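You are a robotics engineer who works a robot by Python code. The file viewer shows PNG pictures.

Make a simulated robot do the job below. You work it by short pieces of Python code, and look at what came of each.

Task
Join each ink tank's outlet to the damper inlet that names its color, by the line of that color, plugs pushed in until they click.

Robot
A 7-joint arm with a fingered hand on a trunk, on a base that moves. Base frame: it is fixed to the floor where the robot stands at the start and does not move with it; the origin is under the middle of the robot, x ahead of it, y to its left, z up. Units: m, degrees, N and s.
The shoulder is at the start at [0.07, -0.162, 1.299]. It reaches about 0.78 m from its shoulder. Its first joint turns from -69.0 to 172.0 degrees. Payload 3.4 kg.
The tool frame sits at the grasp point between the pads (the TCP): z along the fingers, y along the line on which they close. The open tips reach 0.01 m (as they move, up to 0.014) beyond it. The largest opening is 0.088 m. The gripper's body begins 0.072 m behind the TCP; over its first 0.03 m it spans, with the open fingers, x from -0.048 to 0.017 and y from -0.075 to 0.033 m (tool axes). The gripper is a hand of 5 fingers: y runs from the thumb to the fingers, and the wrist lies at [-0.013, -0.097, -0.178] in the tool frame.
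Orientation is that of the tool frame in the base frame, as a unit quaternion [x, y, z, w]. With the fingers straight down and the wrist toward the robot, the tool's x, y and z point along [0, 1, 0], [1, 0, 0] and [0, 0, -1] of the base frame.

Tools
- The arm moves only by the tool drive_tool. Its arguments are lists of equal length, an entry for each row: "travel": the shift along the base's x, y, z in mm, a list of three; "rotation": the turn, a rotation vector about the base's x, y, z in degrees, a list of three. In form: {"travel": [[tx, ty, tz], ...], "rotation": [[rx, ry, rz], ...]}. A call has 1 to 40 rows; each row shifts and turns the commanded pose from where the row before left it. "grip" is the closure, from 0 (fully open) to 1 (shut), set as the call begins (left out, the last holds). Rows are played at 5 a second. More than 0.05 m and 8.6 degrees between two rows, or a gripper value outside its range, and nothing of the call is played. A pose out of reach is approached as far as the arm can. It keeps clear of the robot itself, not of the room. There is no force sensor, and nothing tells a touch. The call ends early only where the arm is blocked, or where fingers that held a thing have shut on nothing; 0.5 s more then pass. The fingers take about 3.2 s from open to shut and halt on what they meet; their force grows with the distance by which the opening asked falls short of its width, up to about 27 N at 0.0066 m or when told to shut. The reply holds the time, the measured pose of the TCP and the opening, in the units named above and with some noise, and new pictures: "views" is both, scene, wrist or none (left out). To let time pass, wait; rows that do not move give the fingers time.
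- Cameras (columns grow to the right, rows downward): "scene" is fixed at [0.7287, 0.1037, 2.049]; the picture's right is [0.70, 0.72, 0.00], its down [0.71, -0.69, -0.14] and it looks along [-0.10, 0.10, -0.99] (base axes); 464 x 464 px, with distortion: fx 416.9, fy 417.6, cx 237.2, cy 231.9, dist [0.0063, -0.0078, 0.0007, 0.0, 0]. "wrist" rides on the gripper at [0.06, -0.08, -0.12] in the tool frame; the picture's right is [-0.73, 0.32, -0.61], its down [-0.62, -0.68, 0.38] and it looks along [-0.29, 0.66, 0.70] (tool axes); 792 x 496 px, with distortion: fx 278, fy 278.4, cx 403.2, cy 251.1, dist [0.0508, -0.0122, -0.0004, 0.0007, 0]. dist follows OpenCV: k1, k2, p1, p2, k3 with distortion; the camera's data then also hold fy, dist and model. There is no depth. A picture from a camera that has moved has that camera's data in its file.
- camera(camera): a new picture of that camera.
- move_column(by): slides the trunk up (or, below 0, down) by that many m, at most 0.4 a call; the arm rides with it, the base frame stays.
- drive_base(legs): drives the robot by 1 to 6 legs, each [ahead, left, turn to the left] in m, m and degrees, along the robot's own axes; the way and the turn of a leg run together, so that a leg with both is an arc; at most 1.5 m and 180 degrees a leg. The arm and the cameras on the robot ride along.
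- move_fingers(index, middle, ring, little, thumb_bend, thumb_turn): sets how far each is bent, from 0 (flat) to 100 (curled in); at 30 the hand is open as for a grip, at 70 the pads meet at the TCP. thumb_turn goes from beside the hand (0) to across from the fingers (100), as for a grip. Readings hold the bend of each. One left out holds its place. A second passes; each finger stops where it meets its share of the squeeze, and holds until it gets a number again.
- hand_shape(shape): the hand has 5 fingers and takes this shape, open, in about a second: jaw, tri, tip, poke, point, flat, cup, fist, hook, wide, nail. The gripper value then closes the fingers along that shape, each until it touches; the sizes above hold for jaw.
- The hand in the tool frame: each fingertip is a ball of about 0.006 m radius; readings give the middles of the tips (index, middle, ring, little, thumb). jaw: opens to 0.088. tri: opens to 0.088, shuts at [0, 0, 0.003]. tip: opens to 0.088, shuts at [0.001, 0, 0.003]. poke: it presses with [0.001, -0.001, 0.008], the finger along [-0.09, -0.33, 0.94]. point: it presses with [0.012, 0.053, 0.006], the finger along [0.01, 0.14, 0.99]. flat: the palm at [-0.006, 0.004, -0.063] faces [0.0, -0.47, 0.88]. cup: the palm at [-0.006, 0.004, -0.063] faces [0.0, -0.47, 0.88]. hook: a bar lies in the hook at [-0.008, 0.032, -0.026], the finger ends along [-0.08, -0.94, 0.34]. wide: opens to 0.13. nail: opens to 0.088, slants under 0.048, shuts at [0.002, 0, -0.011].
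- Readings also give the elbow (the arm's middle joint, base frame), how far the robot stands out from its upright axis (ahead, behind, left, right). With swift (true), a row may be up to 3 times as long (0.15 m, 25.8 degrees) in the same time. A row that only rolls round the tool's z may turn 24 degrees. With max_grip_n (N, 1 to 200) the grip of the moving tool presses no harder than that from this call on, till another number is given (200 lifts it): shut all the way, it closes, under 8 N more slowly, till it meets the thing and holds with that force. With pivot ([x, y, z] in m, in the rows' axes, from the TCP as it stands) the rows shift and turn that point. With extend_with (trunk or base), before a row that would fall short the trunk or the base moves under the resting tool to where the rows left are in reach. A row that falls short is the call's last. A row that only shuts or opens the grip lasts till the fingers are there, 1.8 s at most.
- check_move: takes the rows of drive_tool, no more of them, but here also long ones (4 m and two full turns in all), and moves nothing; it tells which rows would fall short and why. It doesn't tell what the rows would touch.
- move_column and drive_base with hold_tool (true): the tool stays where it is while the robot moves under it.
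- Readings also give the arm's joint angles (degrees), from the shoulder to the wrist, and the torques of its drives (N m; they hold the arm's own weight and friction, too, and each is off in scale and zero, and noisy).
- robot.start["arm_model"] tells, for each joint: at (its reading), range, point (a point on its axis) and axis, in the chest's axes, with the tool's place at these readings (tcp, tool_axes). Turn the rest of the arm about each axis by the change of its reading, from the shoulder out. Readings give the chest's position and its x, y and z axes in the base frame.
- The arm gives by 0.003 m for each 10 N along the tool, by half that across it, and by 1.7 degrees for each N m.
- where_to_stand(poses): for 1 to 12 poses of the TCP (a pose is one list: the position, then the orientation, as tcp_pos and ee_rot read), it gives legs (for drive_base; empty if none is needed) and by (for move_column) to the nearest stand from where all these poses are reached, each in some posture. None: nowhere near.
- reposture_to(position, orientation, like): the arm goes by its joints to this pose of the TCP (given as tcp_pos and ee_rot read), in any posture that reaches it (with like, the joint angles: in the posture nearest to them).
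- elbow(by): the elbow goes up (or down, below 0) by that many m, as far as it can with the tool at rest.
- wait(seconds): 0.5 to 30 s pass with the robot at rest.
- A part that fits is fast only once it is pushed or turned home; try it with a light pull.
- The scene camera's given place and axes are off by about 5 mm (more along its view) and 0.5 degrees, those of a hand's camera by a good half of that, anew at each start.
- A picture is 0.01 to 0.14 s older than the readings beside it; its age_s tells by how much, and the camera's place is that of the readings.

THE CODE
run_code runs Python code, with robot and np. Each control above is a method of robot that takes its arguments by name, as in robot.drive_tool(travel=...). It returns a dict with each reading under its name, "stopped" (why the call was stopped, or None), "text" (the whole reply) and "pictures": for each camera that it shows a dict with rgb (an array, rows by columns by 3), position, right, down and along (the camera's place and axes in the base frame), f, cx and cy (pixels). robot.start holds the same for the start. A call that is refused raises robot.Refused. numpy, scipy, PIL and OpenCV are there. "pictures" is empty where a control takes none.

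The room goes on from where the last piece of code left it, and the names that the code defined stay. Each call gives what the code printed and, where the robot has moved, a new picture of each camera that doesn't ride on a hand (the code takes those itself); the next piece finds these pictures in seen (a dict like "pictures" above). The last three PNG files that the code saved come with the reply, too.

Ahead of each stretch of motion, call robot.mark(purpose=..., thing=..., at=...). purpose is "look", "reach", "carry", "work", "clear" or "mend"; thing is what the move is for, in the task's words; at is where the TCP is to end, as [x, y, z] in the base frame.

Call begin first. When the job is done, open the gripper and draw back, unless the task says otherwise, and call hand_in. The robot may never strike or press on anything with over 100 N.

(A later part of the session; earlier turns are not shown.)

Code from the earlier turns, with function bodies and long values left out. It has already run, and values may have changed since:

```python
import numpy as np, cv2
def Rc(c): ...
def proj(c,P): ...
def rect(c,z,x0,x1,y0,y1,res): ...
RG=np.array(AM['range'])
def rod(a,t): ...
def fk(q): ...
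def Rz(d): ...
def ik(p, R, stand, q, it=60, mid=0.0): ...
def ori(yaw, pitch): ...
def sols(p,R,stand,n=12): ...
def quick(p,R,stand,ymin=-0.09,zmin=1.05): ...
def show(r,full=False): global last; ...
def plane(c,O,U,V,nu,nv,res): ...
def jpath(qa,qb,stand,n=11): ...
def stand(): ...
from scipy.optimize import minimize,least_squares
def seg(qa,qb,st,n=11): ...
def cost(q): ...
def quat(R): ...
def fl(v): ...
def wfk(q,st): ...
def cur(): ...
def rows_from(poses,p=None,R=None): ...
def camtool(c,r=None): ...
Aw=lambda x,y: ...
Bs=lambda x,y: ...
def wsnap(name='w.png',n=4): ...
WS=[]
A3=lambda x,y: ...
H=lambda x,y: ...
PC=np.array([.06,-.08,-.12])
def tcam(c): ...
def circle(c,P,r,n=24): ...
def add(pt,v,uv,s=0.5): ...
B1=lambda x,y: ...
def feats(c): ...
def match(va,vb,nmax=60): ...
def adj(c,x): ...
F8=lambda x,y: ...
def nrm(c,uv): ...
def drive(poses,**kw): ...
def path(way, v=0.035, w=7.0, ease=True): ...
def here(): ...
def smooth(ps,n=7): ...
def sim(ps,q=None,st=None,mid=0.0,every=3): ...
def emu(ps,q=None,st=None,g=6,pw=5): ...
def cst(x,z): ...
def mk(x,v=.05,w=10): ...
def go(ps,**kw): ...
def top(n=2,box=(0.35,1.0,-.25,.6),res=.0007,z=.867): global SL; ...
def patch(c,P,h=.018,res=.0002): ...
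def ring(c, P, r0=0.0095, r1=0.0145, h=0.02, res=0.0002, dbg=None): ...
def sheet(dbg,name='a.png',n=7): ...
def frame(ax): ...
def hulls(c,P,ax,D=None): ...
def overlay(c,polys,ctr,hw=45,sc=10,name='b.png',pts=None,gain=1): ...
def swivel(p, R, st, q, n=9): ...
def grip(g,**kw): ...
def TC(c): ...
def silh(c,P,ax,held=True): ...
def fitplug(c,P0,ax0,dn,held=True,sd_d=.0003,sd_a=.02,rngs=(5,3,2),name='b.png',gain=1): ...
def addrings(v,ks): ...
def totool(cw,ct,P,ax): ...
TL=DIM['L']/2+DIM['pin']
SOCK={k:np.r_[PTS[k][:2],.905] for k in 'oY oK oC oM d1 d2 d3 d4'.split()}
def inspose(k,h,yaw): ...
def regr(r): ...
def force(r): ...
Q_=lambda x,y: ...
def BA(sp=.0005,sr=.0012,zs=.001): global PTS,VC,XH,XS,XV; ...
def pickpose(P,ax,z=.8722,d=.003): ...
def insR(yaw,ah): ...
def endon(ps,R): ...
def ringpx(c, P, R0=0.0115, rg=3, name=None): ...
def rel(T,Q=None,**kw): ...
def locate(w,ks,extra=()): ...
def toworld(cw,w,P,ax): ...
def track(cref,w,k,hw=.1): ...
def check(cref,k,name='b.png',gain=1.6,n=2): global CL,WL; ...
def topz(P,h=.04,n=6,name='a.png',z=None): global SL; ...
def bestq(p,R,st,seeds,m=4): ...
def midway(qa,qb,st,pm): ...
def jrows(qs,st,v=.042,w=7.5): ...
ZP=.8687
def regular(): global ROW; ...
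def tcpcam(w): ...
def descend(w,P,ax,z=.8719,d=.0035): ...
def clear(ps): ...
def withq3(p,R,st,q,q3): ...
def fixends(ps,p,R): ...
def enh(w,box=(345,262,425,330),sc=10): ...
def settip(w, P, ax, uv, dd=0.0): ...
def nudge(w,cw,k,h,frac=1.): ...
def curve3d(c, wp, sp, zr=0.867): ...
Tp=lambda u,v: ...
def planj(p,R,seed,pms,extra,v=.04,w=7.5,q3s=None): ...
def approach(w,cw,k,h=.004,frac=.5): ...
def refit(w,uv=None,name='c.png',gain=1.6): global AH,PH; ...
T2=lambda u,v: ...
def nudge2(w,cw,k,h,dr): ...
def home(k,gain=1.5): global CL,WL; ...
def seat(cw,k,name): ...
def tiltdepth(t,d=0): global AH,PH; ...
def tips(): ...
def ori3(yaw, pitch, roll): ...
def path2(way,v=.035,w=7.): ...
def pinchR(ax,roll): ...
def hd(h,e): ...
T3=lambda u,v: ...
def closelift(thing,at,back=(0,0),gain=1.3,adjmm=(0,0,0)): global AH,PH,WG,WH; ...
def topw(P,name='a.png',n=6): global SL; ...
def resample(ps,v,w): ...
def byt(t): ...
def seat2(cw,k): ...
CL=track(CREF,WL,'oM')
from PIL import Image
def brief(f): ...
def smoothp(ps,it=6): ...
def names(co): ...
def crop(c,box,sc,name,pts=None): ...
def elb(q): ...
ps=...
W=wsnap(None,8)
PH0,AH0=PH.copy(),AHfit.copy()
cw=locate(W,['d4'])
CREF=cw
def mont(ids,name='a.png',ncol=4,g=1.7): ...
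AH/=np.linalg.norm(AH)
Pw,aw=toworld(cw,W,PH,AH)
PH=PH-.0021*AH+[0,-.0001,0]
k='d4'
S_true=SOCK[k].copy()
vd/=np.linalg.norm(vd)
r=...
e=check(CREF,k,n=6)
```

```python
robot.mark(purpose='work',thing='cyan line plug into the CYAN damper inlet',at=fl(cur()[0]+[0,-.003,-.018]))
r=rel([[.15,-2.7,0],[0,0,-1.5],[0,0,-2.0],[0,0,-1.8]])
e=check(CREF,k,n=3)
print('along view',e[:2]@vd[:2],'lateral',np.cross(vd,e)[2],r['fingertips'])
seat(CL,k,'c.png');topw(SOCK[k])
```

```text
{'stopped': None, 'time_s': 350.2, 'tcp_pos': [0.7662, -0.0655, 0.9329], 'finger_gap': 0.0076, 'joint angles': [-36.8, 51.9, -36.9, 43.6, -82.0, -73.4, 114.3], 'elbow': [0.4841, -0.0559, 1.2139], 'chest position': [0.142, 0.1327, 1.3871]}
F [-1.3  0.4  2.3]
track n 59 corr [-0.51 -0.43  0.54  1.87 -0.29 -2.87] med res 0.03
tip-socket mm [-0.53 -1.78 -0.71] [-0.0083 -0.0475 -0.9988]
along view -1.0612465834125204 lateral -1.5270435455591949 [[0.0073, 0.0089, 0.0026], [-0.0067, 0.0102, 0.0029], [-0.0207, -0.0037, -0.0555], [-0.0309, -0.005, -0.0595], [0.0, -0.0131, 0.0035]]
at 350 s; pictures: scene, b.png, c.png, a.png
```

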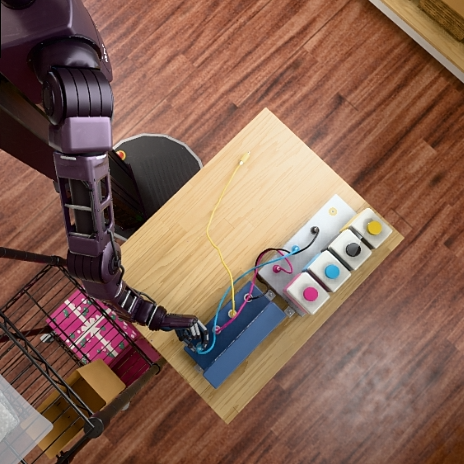

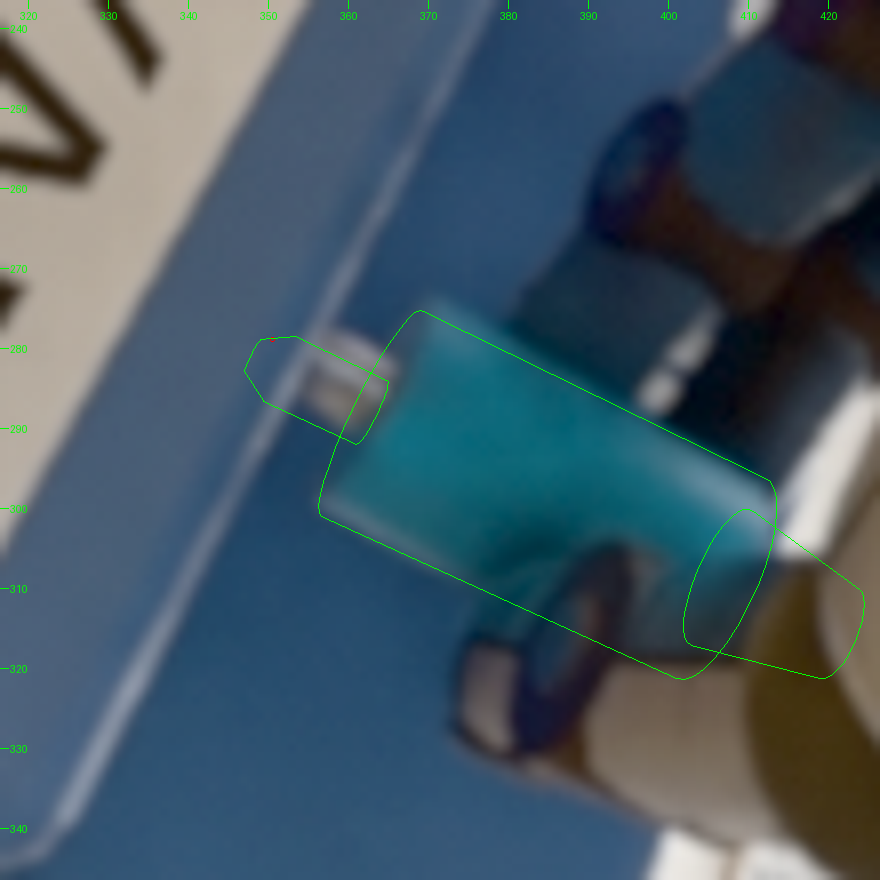

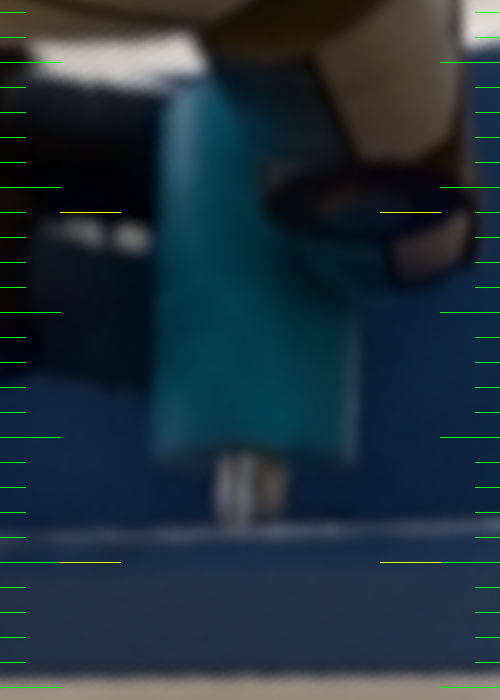

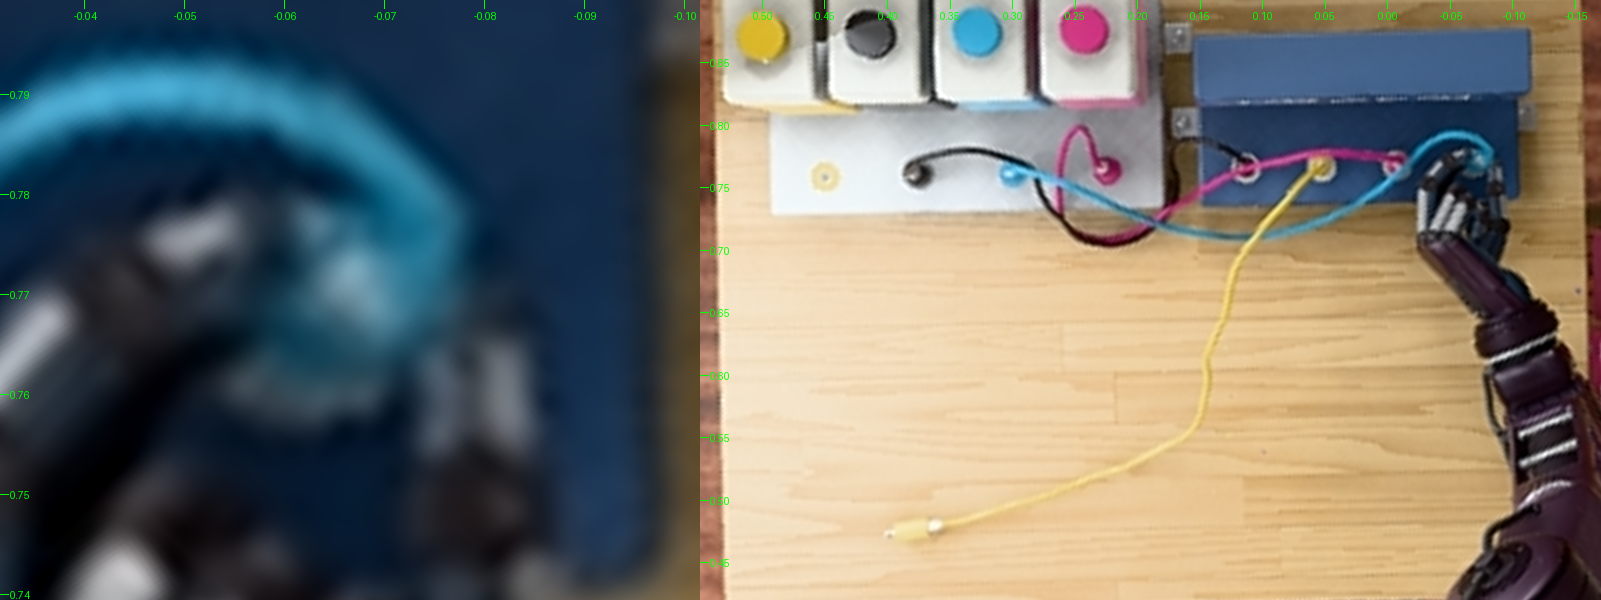

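```python
r=rel([[0,0,-2.3],[0,0,-2.2]])
e=check(CREF,k,n=3)
print('along view',e[:2]@vd[:2],'lateral',np.cross(vd,e)[2],r['fingertips'],CL['position'])
seat(CL,k,'c.png');topw(SOCK[k])
```

```text
{'stopped': None, 'time_s': 351.2, 'tcp_pos': [0.7664, -0.0646, 0.9297], 'finger_gap': 0.0077, 'joint angles': [-35.1, 50.9, -37.5, 41.0, -83.1, -73.1, 115.6], 'elbow': [0.485, -0.0529, 1.2027], 'chest position': [0.142, 0.1342, 1.3876]}
F [0.3 1.  5.2]
track n 62 corr [ 0.64 -0.75 -0.73 -0.44 -0.49 -0.51] med res 0.04
tip-socket mm [ 0.15 -0.77 -4.03] [-0.0078 -0.0458 -0.9989]
along view -0.09576677759710903 lateral -0.7789657999769053 [[0.0073, 0.0089, 0.0026], [-0.0066, 0.0115, 0.0032], [-0.0207, -0.0037, -0.0555], [-0.0309, -0.005, -0.0595], [-0.0011, -0.0129, 0.0024]] [ 0.6215 -0.11    0.8869]
at 351 s; pictures: scene, b.png, c.png, a.png
```

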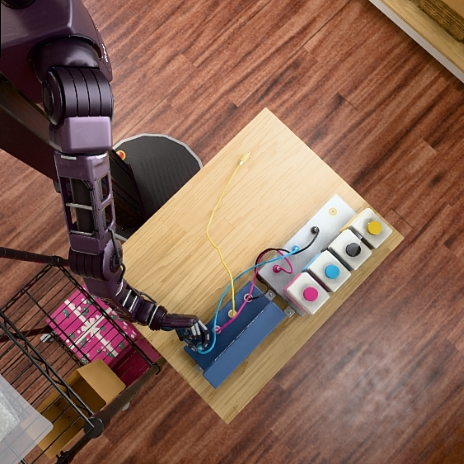

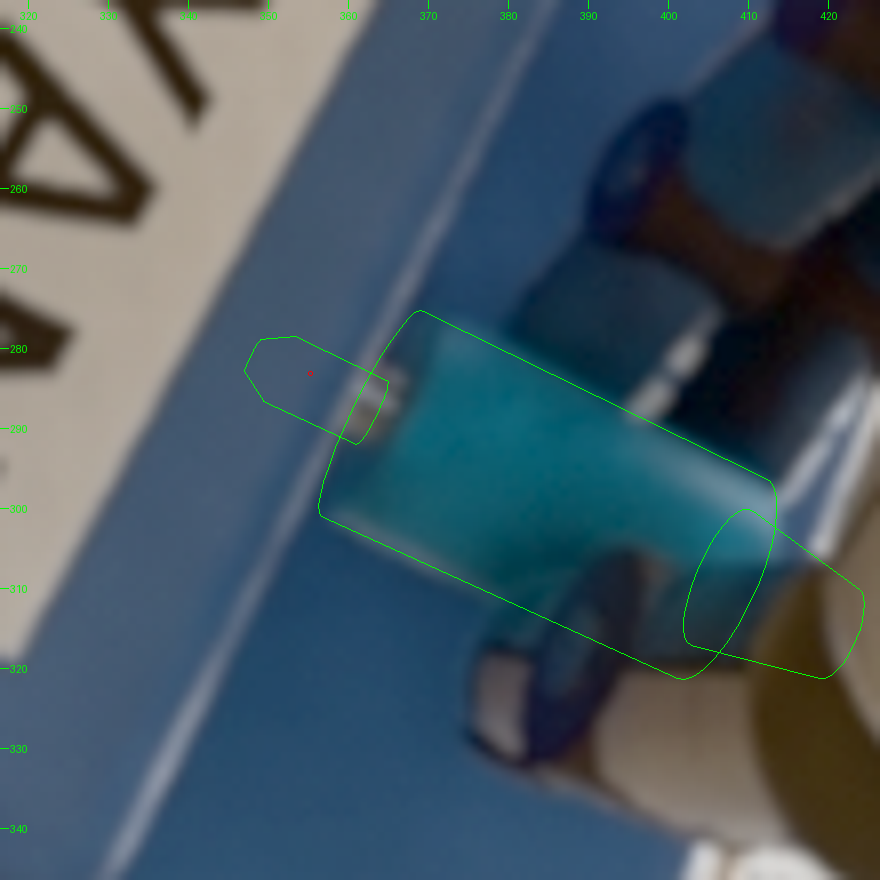

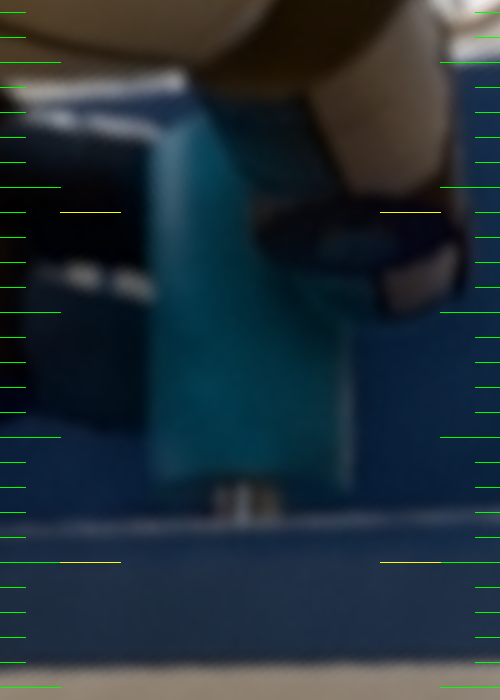

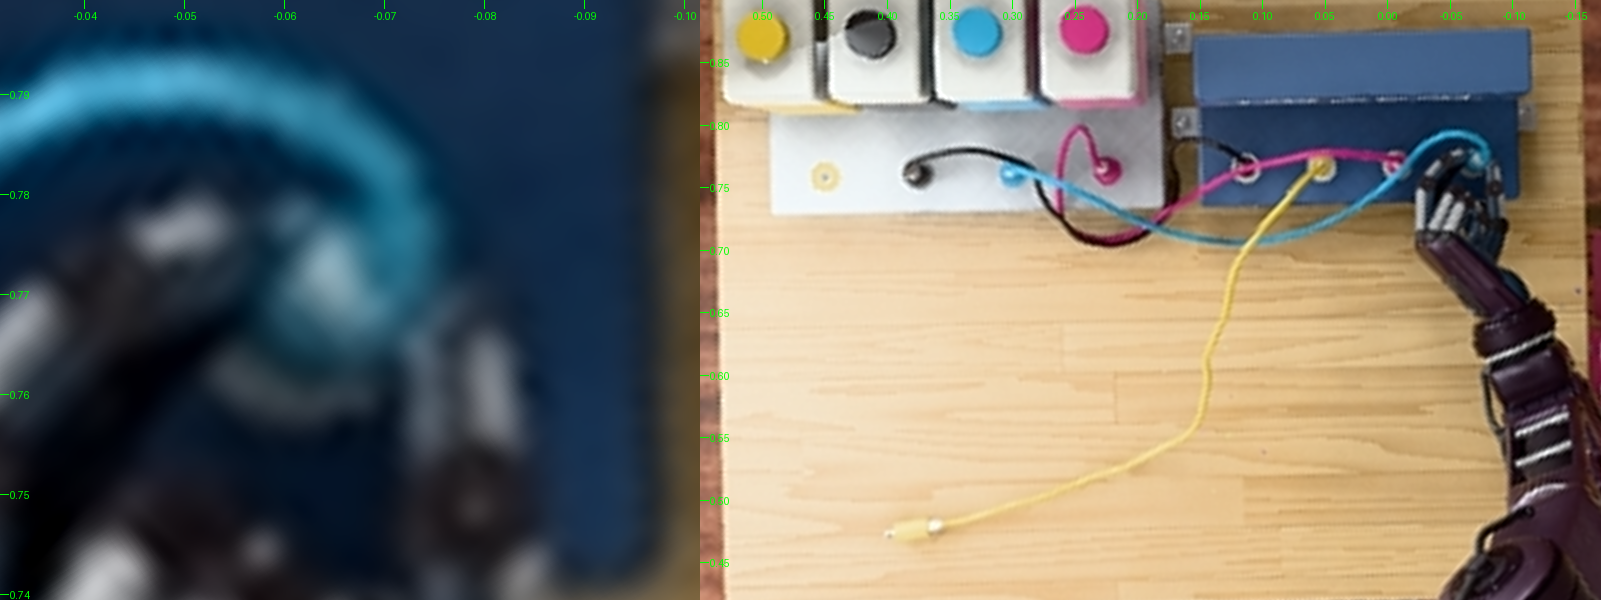

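```python
r=rel([[0,0,-3],[0,0,-3],[0,0,-3]],[[-.1,.35,0],[-.1,.35,0],[-.1,.3,0]])
home(k)
seat(CL,k,'c.png')
```

```text
{'stopped': None, 'time_s': 352.3, 'tcp_pos': [0.7653, -0.0641, 0.9229], 'finger_gap': 0.0082, 'joint angles': [-32.7, 49.4, -38.8, 36.9, -84.7, -72.0, 117.8], 'elbow': [0.479, -0.048, 1.196], 'chest position': [0.1411, 0.1342, 1.3877]}
F [-1.6  1.8  9.9]
track n 60 corr [-0.43  0.58  0.17  0.71 -0.02 -0.82] med res 0.03
cam [ 0.6206 -0.1107  0.8812] tcp [ 0.7667 -0.064   0.9223] hand depth [ -0.7  -0.9 -11.8] [[0.0075, 0.0091, 0.0022], [-0.0066, 0.0115, 0.0032], [-0.0207, -0.0037, -0.0555], [-0.0309, -0.005, -0.0595], [-0.0015, -0.0126, 0.0034]]
at 353 s; pictures: scene, b.png, c.png
```

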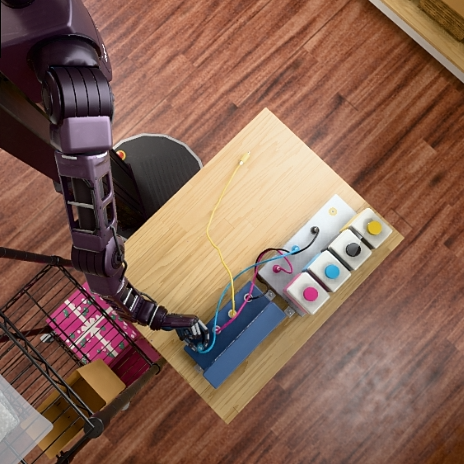

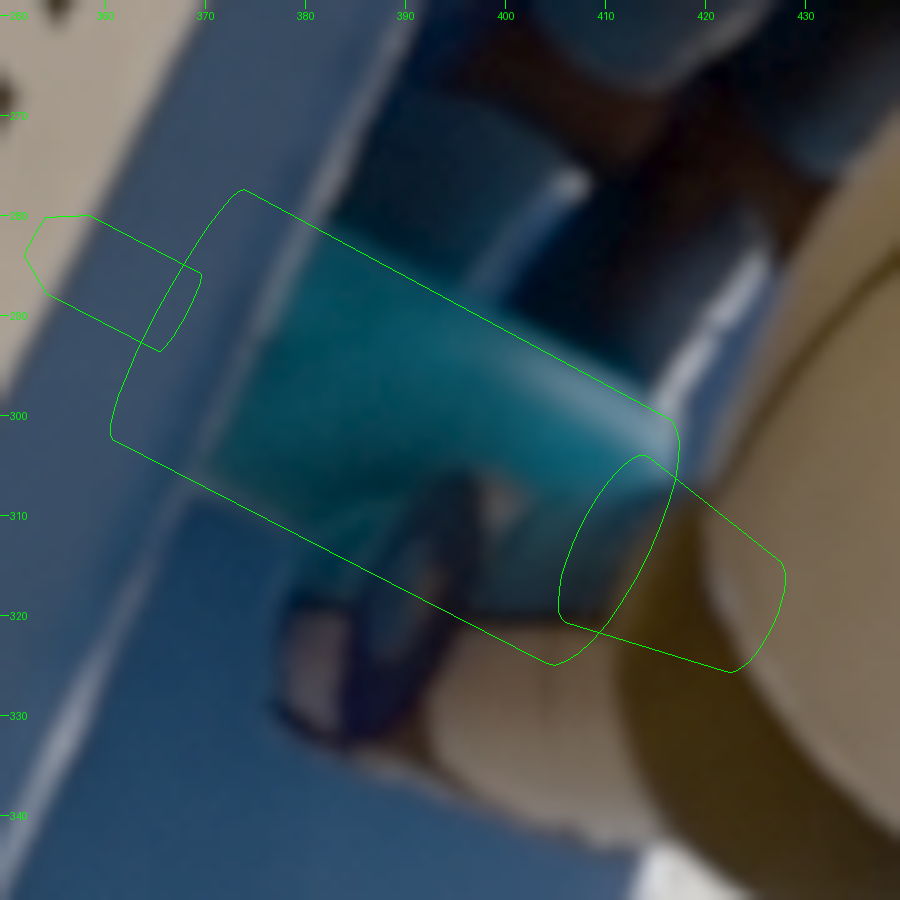

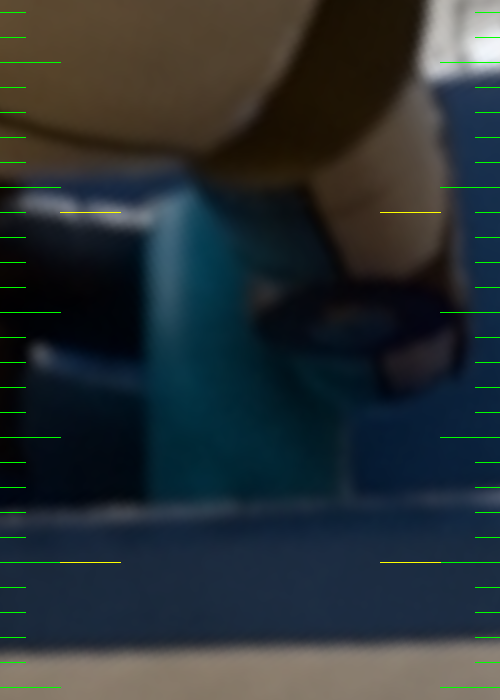

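```python
r=rel([[0,-.2,-2.5],[0,-.2,-2.3]],[[-.1,.35,0],[-.1,.35,0]])
home(k)
seat(CL,k,'c.png');S_press=np.array(Image.open('c.png'))
```

```text
{'stopped': None, 'time_s': 353.2, 'tcp_pos': [0.7667, -0.064, 0.9194], 'finger_gap': 0.0088, 'joint angles': [-31.7, 48.9, -39.4, 35.2, -85.4, -71.3, 118.9], 'elbow': [0.4785, -0.0446, 1.19], 'chest position': [0.1391, 0.1348, 1.3881]}
F [-1.5  2.  14.5]
track n 60 corr [ 1.86  0.76 -1.03 -0.25 -0.99  0.41] med res 0.04
cam [ 0.6201 -0.1113  0.8809] tcp [ 0.7664 -0.064   0.9208] hand depth [ -1.3  -1.1 -13.2] [[0.0071, 0.0083, 0.003], [-0.0072, 0.0098, 0.0024], [-0.0207, -0.0037, -0.0555], [-0.0309, -0.005, -0.0595], [-0.0016, -0.0133, 0.0026]]
at 353 s; pictures: scene, b.png, c.png
```

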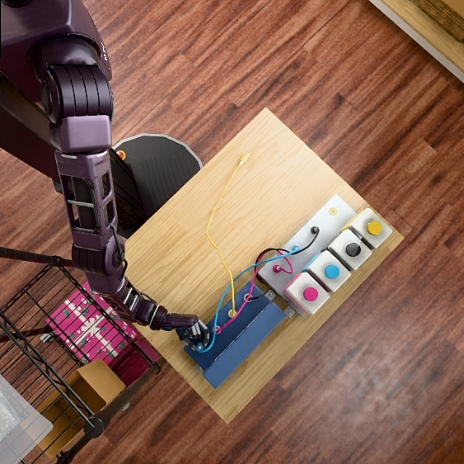

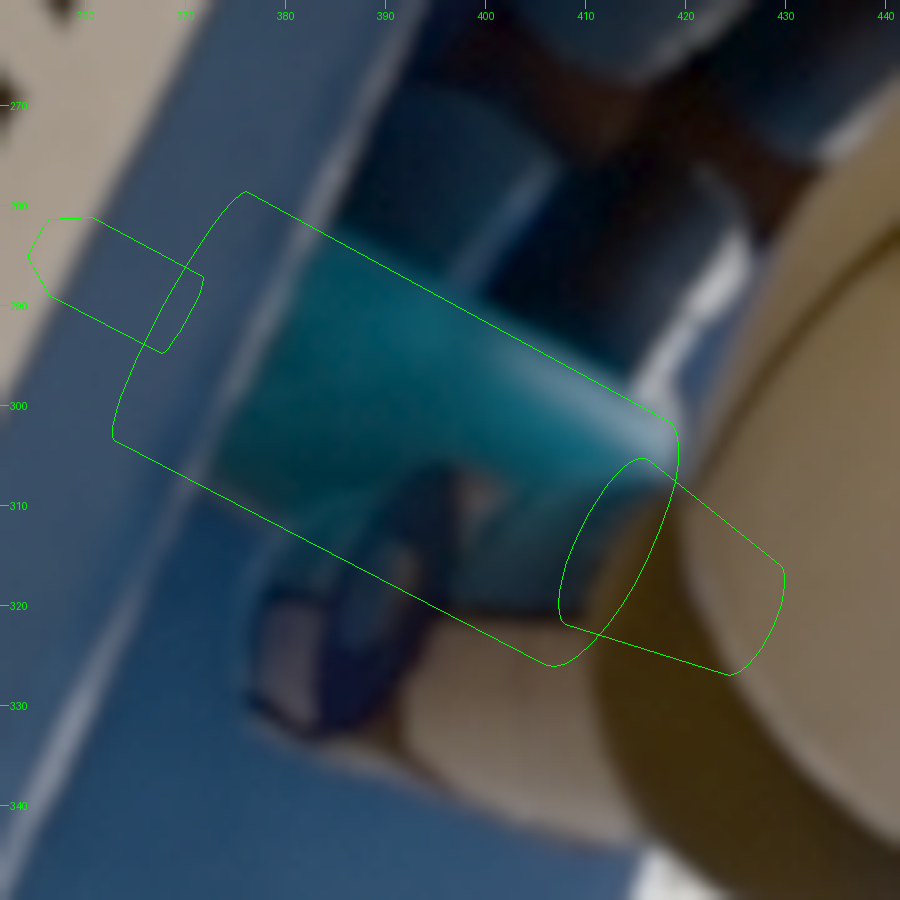

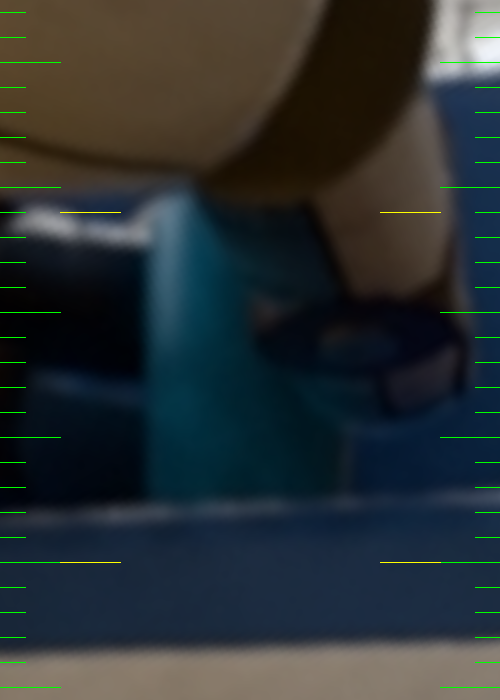

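```python
robot.mark(purpose='work',thing='light pull on the cyan plug in the CYAN damper inlet',at=fl(cur()[0]+[0,0,.005]))
r=rel([[0,0,5],[0,0,4.5],[0,0,3.5]],[[.1,-.4,0],[.1,-.4,0],[0,-.3,0]])
home(k)
seat(CL,k,'c.png');Image.fromarray(np.hstack([S_press,np.array(Image.open('c.png'))])).save('c.png')
```

```text
{'stopped': None, 'time_s': 354.3, 'tcp_pos': [0.7673, -0.0669, 0.9271], 'finger_gap': 0.0085, 'joint angles': [-35.4, 51.0, -37.6, 41.6, -82.8, -72.5, 115.2], 'elbow': [0.4794, -0.052, 1.2056], 'chest position': [0.1437, 0.1327, 1.3867]}
F [-2.7  0.6 -5. ]
track n 59 corr [-0.32 -0.72 -1.19  0.04 -0.03 -1.07] med res 0.03
cam [ 0.6204 -0.1114  0.8852] tcp [ 0.7668 -0.0654  0.926 ] hand depth [-0.7 -2.4 -8.1] [[0.0079, 0.0092, 0.003], [-0.0072, 0.0088, 0.0026], [-0.0207, -0.0037, -0.0555], [-0.0309, -0.005, -0.0595], [0.0035, -0.014, 0.0036]]
at 354 s; pictures: scene, b.png, c.png
```

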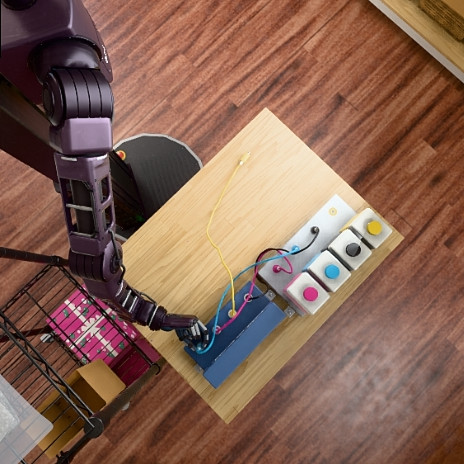

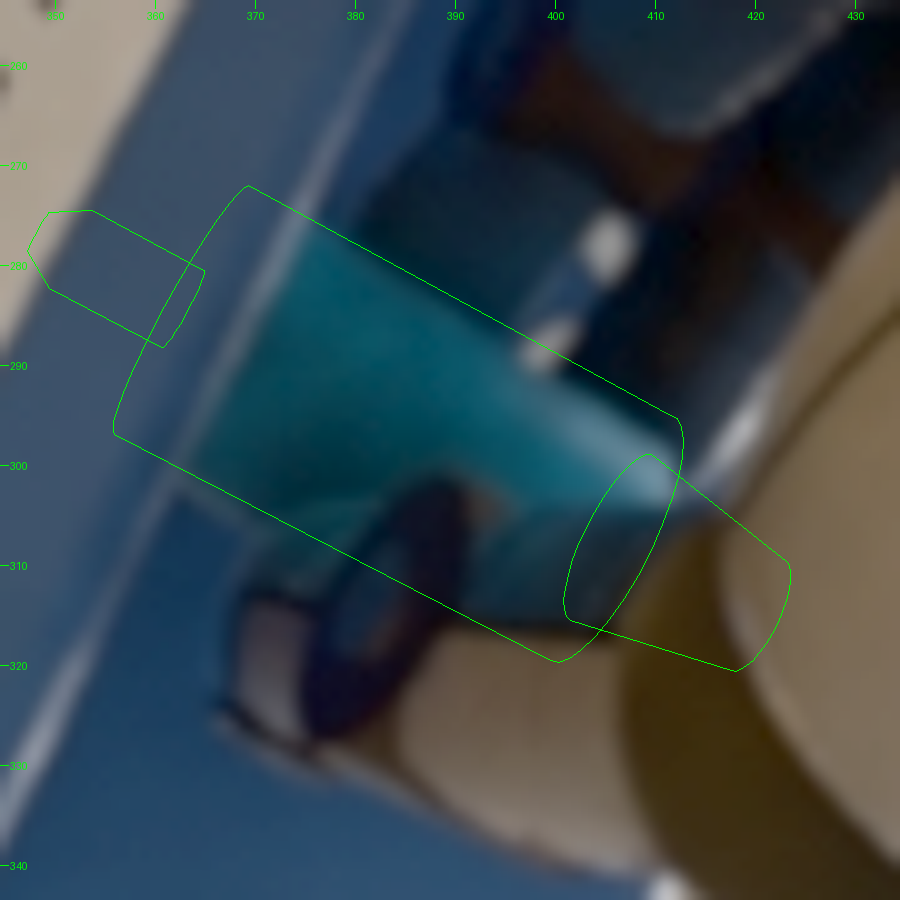

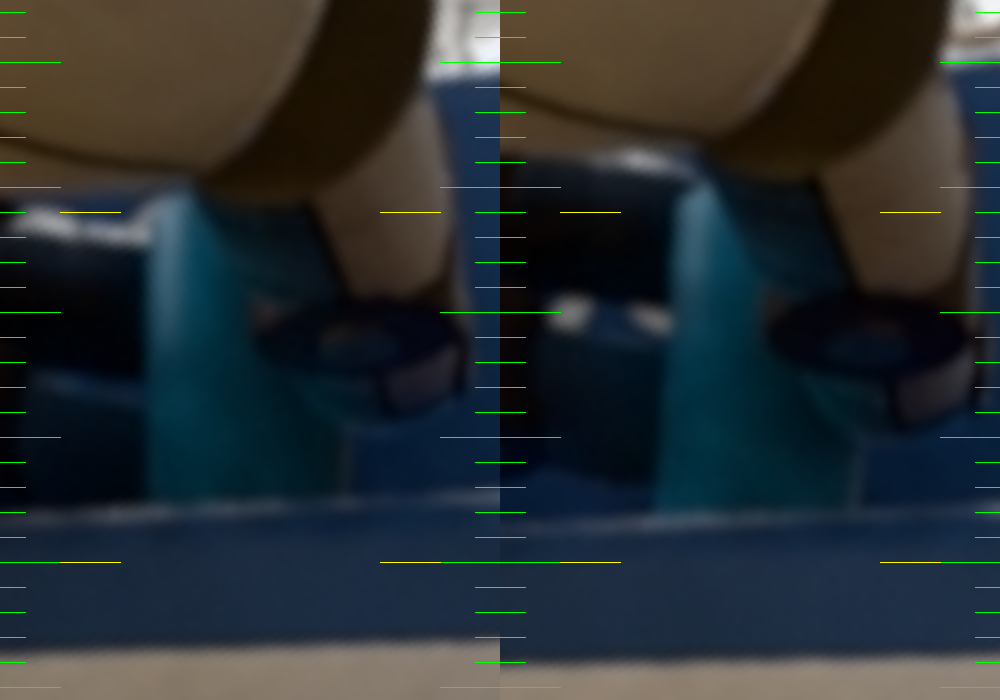

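```python
robot.mark(purpose='clear',thing='cyan line plug at the CYAN damper inlet',at=[0.70,-0.062,0.955])
r=grip(.74)
w=wsnap()
P=np.array([.4685,.390,ZP]);ax=hd(98,0)
g=pickpose(P,ax,z=.90,d=.004);print(g)
p=np.array(g[:3]);R=ori(*g[3:]);st=stand();qn=np.array(last['joint angles']);print(here())
for q3 in(-40,-25,-10,10,25):
    q=withq3(p,R,st,np.array([0,25,q3,95,-5,-60,60.]),q3);print(q.round(0),np.linalg.norm(wfk(q,st)[0]-p).round(4),elb(q))
for yaw,pit in((84,-72),(88,-68),(80,-76)):
  for q3 in(-20,-35):
    q=withq3(np.array([.705,-.058,.952]),ori(yaw,pit),st,qn,q3);print(yaw,pit,q.round(0),elb(q),clear([(np.array([.705,-.058,.952]),ori(yaw,pit))]))
top()
```

```text
{'stopped': None, 'time_s': 355.7, 'tcp_pos': [0.7677, -0.0658, 0.9274], 'finger_gap': 0.0257, 'joint angles': [-35.3, 51.1, -37.5, 41.5, -82.8, -72.6, 115.3], 'elbow': [0.4794, -0.052, 1.2056], 'chest position': [0.143, 0.1329, 1.3886]}
[[0.0079, 0.0165, 0.0028], [-0.0069, 0.0172, 0.0031], [-0.0207, -0.0056, -0.0486], [-0.031, -0.0058, -0.0525], [0.0, -0.0188, 0.0024]] [-3.91, 9.15, 1.56, -1.7, 0.2, -0.61, -0.05]
(np.float64(0.4700469604725819), np.float64(0.3861781008259938), 0.9, np.float64(8.0), 10)
(np.float64(0.7677), np.float64(-0.0658), np.float64(0.9274), np.float64(75.76068618108427), np.float64(-79.44579673391877))
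[ -2.  31. -40. 109. -16. -86. 107.] 0.0 [0.4562 0.082  1.1145]
[-10.  20. -25. 109. -23. -81.  93.] 0.0 [0.396  0.0687 1.0944]
[-15.   5. -10. 109. -30. -73.  76.] 0.0 [0.3195 0.0746 1.0834]
[-15. -17.  10. 109. -35. -59.  52.] 0.0 [0.2208 0.1223 1.0943]
[-10. -31.  25. 109. -34. -49.  35.] 0.0 [0.1743 0.1731 1.1174]
84 -72 [-61.  55. -20.  69. -91. -71. 106.] [ 0.4855 -0.1059  1.2757] [0.128 0.015]
84 -72 [-55.  61. -35.  69. -81. -78. 107.] [ 0.5081 -0.0883  1.2759] [0.128 0.015]
88 -68 [-63.  57. -20.  68. -95. -70. 112.] [ 0.4921 -0.1051  1.2843] [0.119 0.003]
88 -68 [-57.  63. -35.  68. -86. -77. 112.] [ 0.5134 -0.0876  1.2839] [0.119 0.003]
80 -76 [-58.  54. -20.  70. -87. -73. 100.] [ 0.4786 -0.1056  1.2656] [0.132 0.028]
80 -76 [-53.  59. -35.  70. -77. -80. 101.] [ 0.5025 -0.0881  1.2666] [0.132 0.028]
at 356 s; pictures: scene, w.png, a.png
```

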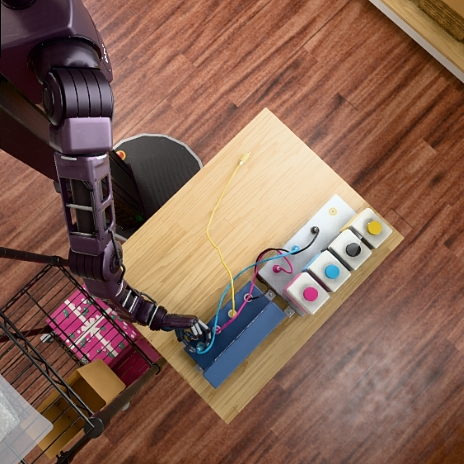

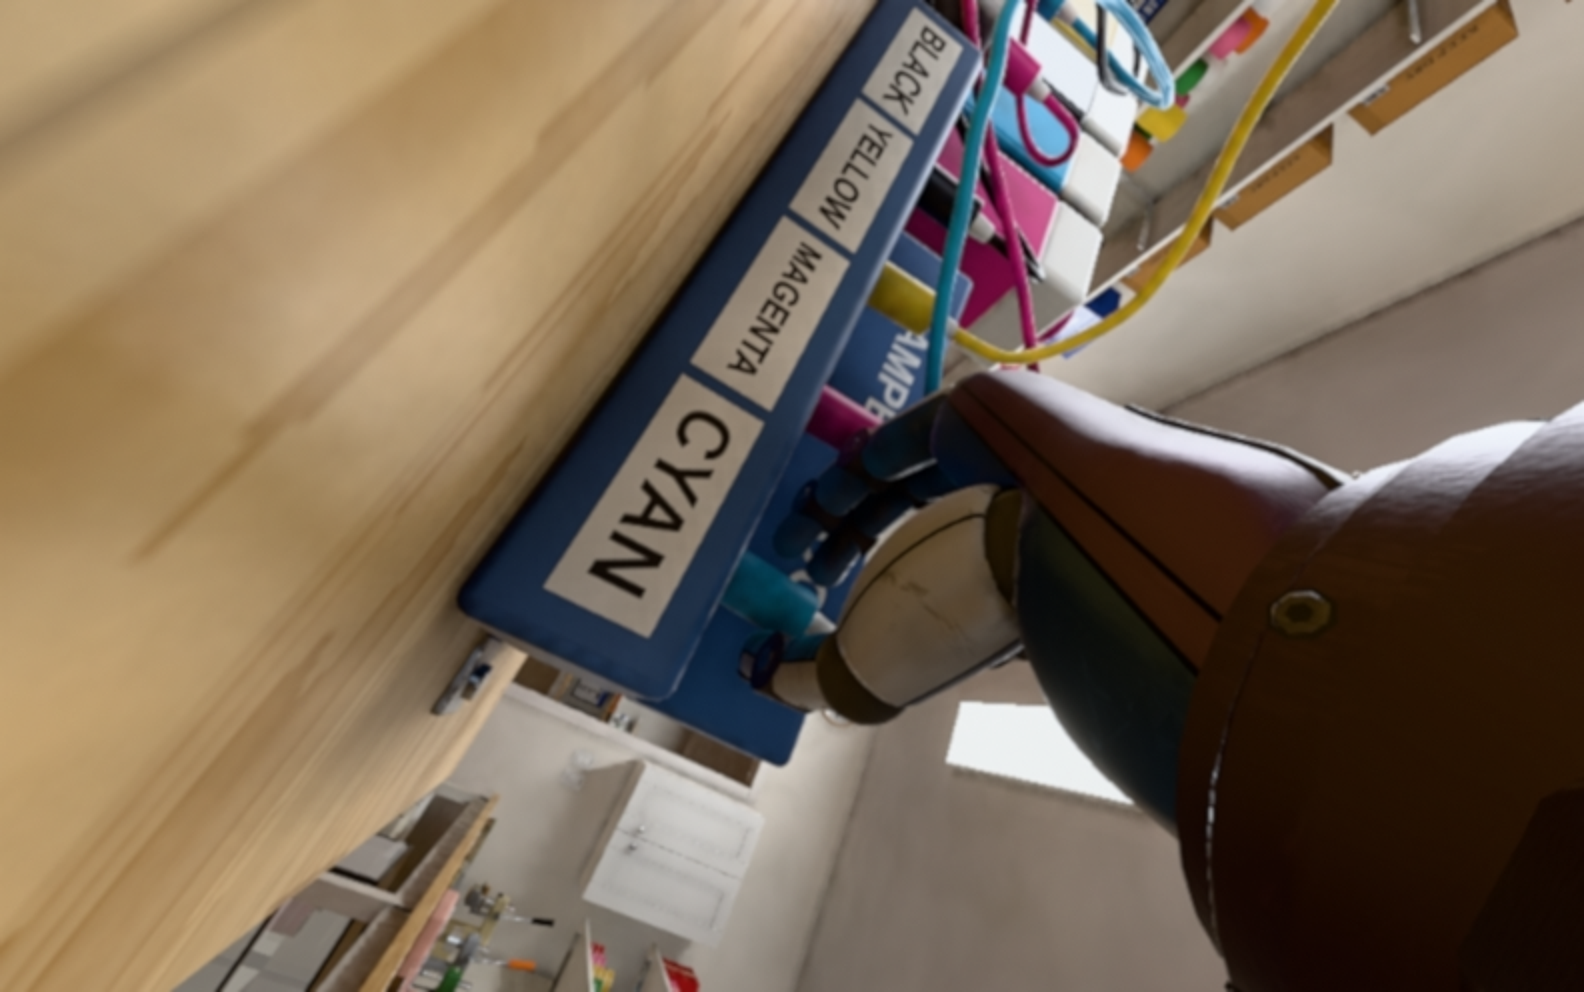

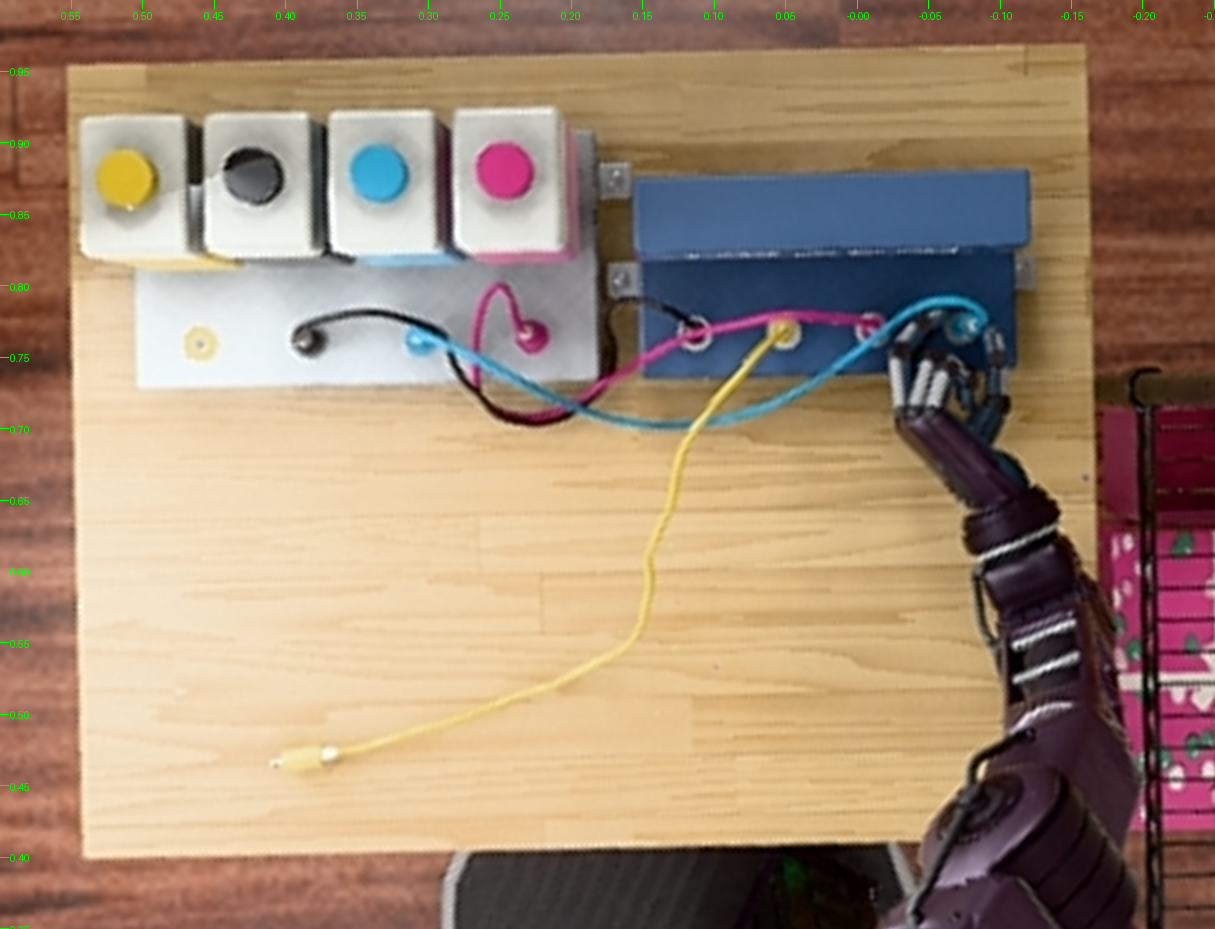

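```python
h=here();b=-(Rz(h[3]-90)@[1,0,0])
out=path([h,(h[0]+.022*b[0],h[1]+.018*b[1],h[2]+.009,h[3]+1,h[4]+1.5),(.712,-.056,.951,79,-76)],v=.025)
print(len(out),clear(out),robot.check_move(**rows_from(out))['text'].split('\n')[0])
q1=withq3(out[-1][0],out[-1][1],st,qn,-28);print(q1.round(0))
qg=withq3(p,R,st,np.array([-13,10,-15,109,-28,-76,82.]),-12);print(qg.round(0))
best=None
for pm in[(.56,.10,1.0),(.58,.08,1.02),(.54,.12,.99)]:
    qm=midway(q1,qg,st,np.array(pm))
    ps=jrows([q1,qm,qg],st,.042,7.5)
    t=robot.check_move(**rows_from(out+ps+[(np.r_[p[:2],.8713],R)]))['text'].split('\n')[0]
    print(pm,qm.round(0),len(ps),clear(ps),t)
    if best is None and 'every row' in t:best=ps
for x,Q in (best or ps):print(x.round(3),'z',Q[:,2].round(2),'y',Q[:,1].round(2),'cam',(x+Q@PC).round(3))
```

```text
5 [0.107 0.033] every row is in reach
[-55.  57. -28.  69. -80. -76. 101.]
[-14.   7. -12. 109. -29. -74.  78.]
Traceback (most recent call last):
  File "code226", line 8, in <module>
    qm=midway(q1,qg,st,np.array(pm))
  File "code65", line 4, in midway
    s=least_squares(lambda q:np.r_[(wfk(q,st)[0]-pm)*1000,(q-(qa+qb)/2)*.3,q[5]*1.],(qa+qb)/2,bounds=(RG[:,0]+6,RG[:,1]-6));return s.x
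ValueError: Initial guess is outside of provided bounds
at 356 s; pictures: scene
```

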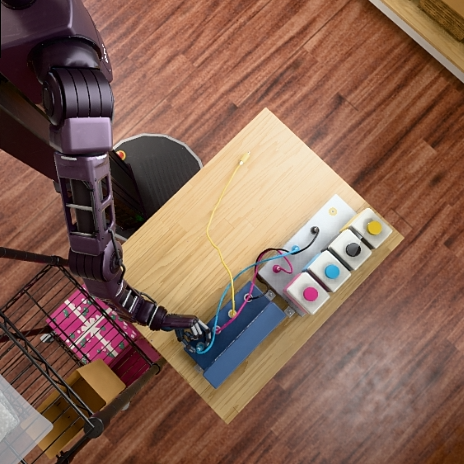

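```python
def midway2(qa,qb,st,pm,q6=-62):
    q0=np.clip((qa+qb)/2,RG[:,0]+8,RG[:,1]-8)
    return least_squares(lambda q:np.r_[(wfk(q,st)[0]-pm)*1000,(q-q0)*.3,(q[5]-q6)*.6],q0,bounds=(RG[:,0]+6,RG[:,1]-6)).x
jpath(q1,qg,st)
best=None
for pm in[(.58,.12,1.0),(.60,.12,1.04),(.55,.14,.99)]:
    qm=midway2(q1,qg,st,np.array(pm))
    ps=jrows([q1,qm,qg],st,.042,7.5)
    t=robot.check_move(**rows_from(out+ps+[(np.r_[p[:2],.8713],R)]))['text'].split('\n')[0]
    print(pm,qm.round(0),len(ps),clear(ps),t)
    if best is None and 'every row' in t:best=ps
for x,Q in (best or ps):print(x.round(3),'z',Q[:,2].round(2),'y',Q[:,1].round(2),'cam',(x+Q@PC).round(3))
print(brief(curve3d))
```

```text
0.0 [ 0.71 -0.06  0.95] E [ 0.49 -0.09  1.27] W [ 0.53 -0.12  1.01] z [ 1.  -0.2 -0.2]
0.1 [ 0.69 -0.04  0.93] E [ 0.48 -0.09  1.24] W [ 0.5  -0.08  0.98] z [ 0.9 -0.3 -0.3]
0.2 [ 0.67 -0.01  0.9 ] E [ 0.46 -0.09  1.22] W [ 0.48 -0.03  0.96] z [ 0.8 -0.4 -0.4]
0.3 [0.64 0.02 0.88] E [ 0.44 -0.08  1.2 ] W [0.45 0.02 0.95] z [ 0.8 -0.4 -0.5]
0.4 [0.62 0.05 0.86] E [ 0.43 -0.07  1.18] W [0.44 0.07 0.95] z [ 0.7 -0.5 -0.6]
0.5 [0.59 0.1  0.85] E [ 0.41 -0.05  1.15] W [0.42 0.12 0.95] z [ 0.5 -0.4 -0.7]
0.6 [0.57 0.15 0.84] E [ 0.39 -0.03  1.13] W [0.41 0.17 0.97] z [ 0.4 -0.4 -0.8]
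0.7 [0.54 0.21 0.84] E [ 0.38 -0.01  1.12] W [0.4  0.22 0.98] z [ 0.3 -0.3 -0.9]
0.8 [0.52 0.27 0.85] E [0.36 0.02 1.1 ] W [0.39 0.26 1.01] z [ 0.2 -0.1 -1. ]
0.9 [0.49 0.33 0.87] E [0.35 0.04 1.09] W [0.38 0.3  1.04] z [ 0.1  0.  -1. ]
1.0 [0.47 0.39 0.9 ] E [0.33 0.07 1.08] W [0.38 0.33 1.07] z [-0.   0.2 -1. ]
(0.58, 0.12, 1.0) [-58.  28.  -2. 121. -75. -69.  87.] 19 [0.142 0.042] every row is in reach
(0.6, 0.12, 1.04) [-58.  25.   4. 124. -78. -70.  87.] 20 [0.141 0.042] every row is in reach
(0.55, 0.14, 0.99) [-58.  29.  -7. 123. -75. -69.  87.] 19 [0.142 0.041] every row is in reach
[ 0.703 -0.048  0.946] z [ 0.94 -0.19 -0.27] y [0.21 0.98 0.03] cam [ 0.558 -0.098  0.918]
[ 0.687 -0.031  0.939] z [ 0.93 -0.2  -0.32] y [0.24 0.97 0.09] cam [ 0.539 -0.075  0.913]
[ 0.664 -0.003  0.934] z [ 0.9  -0.2  -0.38] y [0.29 0.94 0.18] cam [ 0.514 -0.037  0.912]
[0.645 0.027 0.936] z [ 0.87 -0.19 -0.45] y [0.34 0.9  0.27] cam [0.492 0.002 0.917]
[0.629 0.057 0.945] z [ 0.85 -0.18 -0.5 ] y [0.39 0.85 0.36] cam [0.475 0.04  0.929]
[0.616 0.086 0.96 ] z [ 0.83 -0.15 -0.54] y [0.43 0.78 0.44] cam [0.461 0.077 0.947]
[0.606 0.11  0.98 ] z [ 0.81 -0.13 -0.58] y [0.48 0.71 0.52] cam [0.45  0.111 0.97 ]
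[0.594 0.125 1.   ] z [ 0.78 -0.12 -0.61] y [0.54 0.61 0.57] cam [0.439 0.137 0.995]
[0.576 0.117 0.994] z [ 0.73 -0.18 -0.66] y [0.64 0.54 0.55] cam [0.422 0.145 1.   ]
[0.564 0.121 0.977] z [ 0.65 -0.21 -0.73] y [0.72 0.45 0.52] cam [0.415 0.162 0.996]
[0.556 0.139 0.96 ] z [ 0.58 -0.2  -0.79] y [0.79 0.36 0.49] cam [0.412 0.189 0.994]
[0.549 0.165 0.944] z [ 0.5  -0.17 -0.85] y [0.85 0.28 0.44] cam [0.411 0.22  0.994]
[0.54  0.197 0.93 ] z [ 0.41 -0.12 -0.9 ] y [0.9  0.21 0.39] cam [0.41  0.253 0.996]
[0.529 0.234 0.918] z [ 0.32 -0.05 -0.94] y [0.94 0.15 0.31] cam [0.408 0.288 1.   ]
[0.517 0.273 0.909] z [ 0.24  0.01 -0.97] y [0.96 0.12 0.24] cam [0.404 0.321 1.006]
[0.503 0.311 0.903] z [ 0.15  0.07 -0.99] y [0.98 0.11 0.16] cam [0.4   0.353 1.013]
[0.488 0.349 0.901] z [ 0.06  0.13 -0.99] y [0.99 0.12 0.08] cam [0.393 0.383 1.02 ]
[0.476 0.374 0.9  ] z [ 0.    0.16 -0.99] y [0.99 0.13 0.03] cam [0.388 0.403 1.026]
[0.47  0.386 0.9  ] z [-0.02  0.17 -0.98] y [ 0.99  0.14 -0.  ] cam [0.386 0.413 1.029]
np array + NULL|self wp float call2 =>wp; np r_ 0 np cumsum + NULL|self np linalg norm + NULL|self np diff + NULL|self wp 0 ('axis',) call_kw 1 ('axis',) call_kw call1 build_tupl2 [] =>t; PchipInterpolator + NULL t, wp call2 np linspace + NULL|self 0 t -1 [] 400 call3 call1 =>Wd; sp get_iter for_iter =>xy; proj + NULL SL build_list0 xy list_exten zr list_appen call_intri call2 =>uv; np array + NULL|self np arange + NULL|self 0.86 1.1 0.001 call3 get_iter z swap build_list0 swap get_iter for_iter =>z; onz + NULL SL uv, z call3 list_appen jump_backw end_for pop_top swap =>z; call1 =>X; np linalg norm + NULL|self proj + NULL c, X call2 None None build_slic2 None build_tupl2 [] Wd - 2 ('axis',) call_kw min + NULL|self 1 call1 =>d; print + NULL X, d argmin + NULL|self call0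 [] round + NULL|self 3 call1 d min + NULL|self call0 round + NULL|self 1 call1 call2 pop_top jump_backw end_for pop_top return_con swap pop_top swap =>z; reraise
at 356 s; pictures: scene
```

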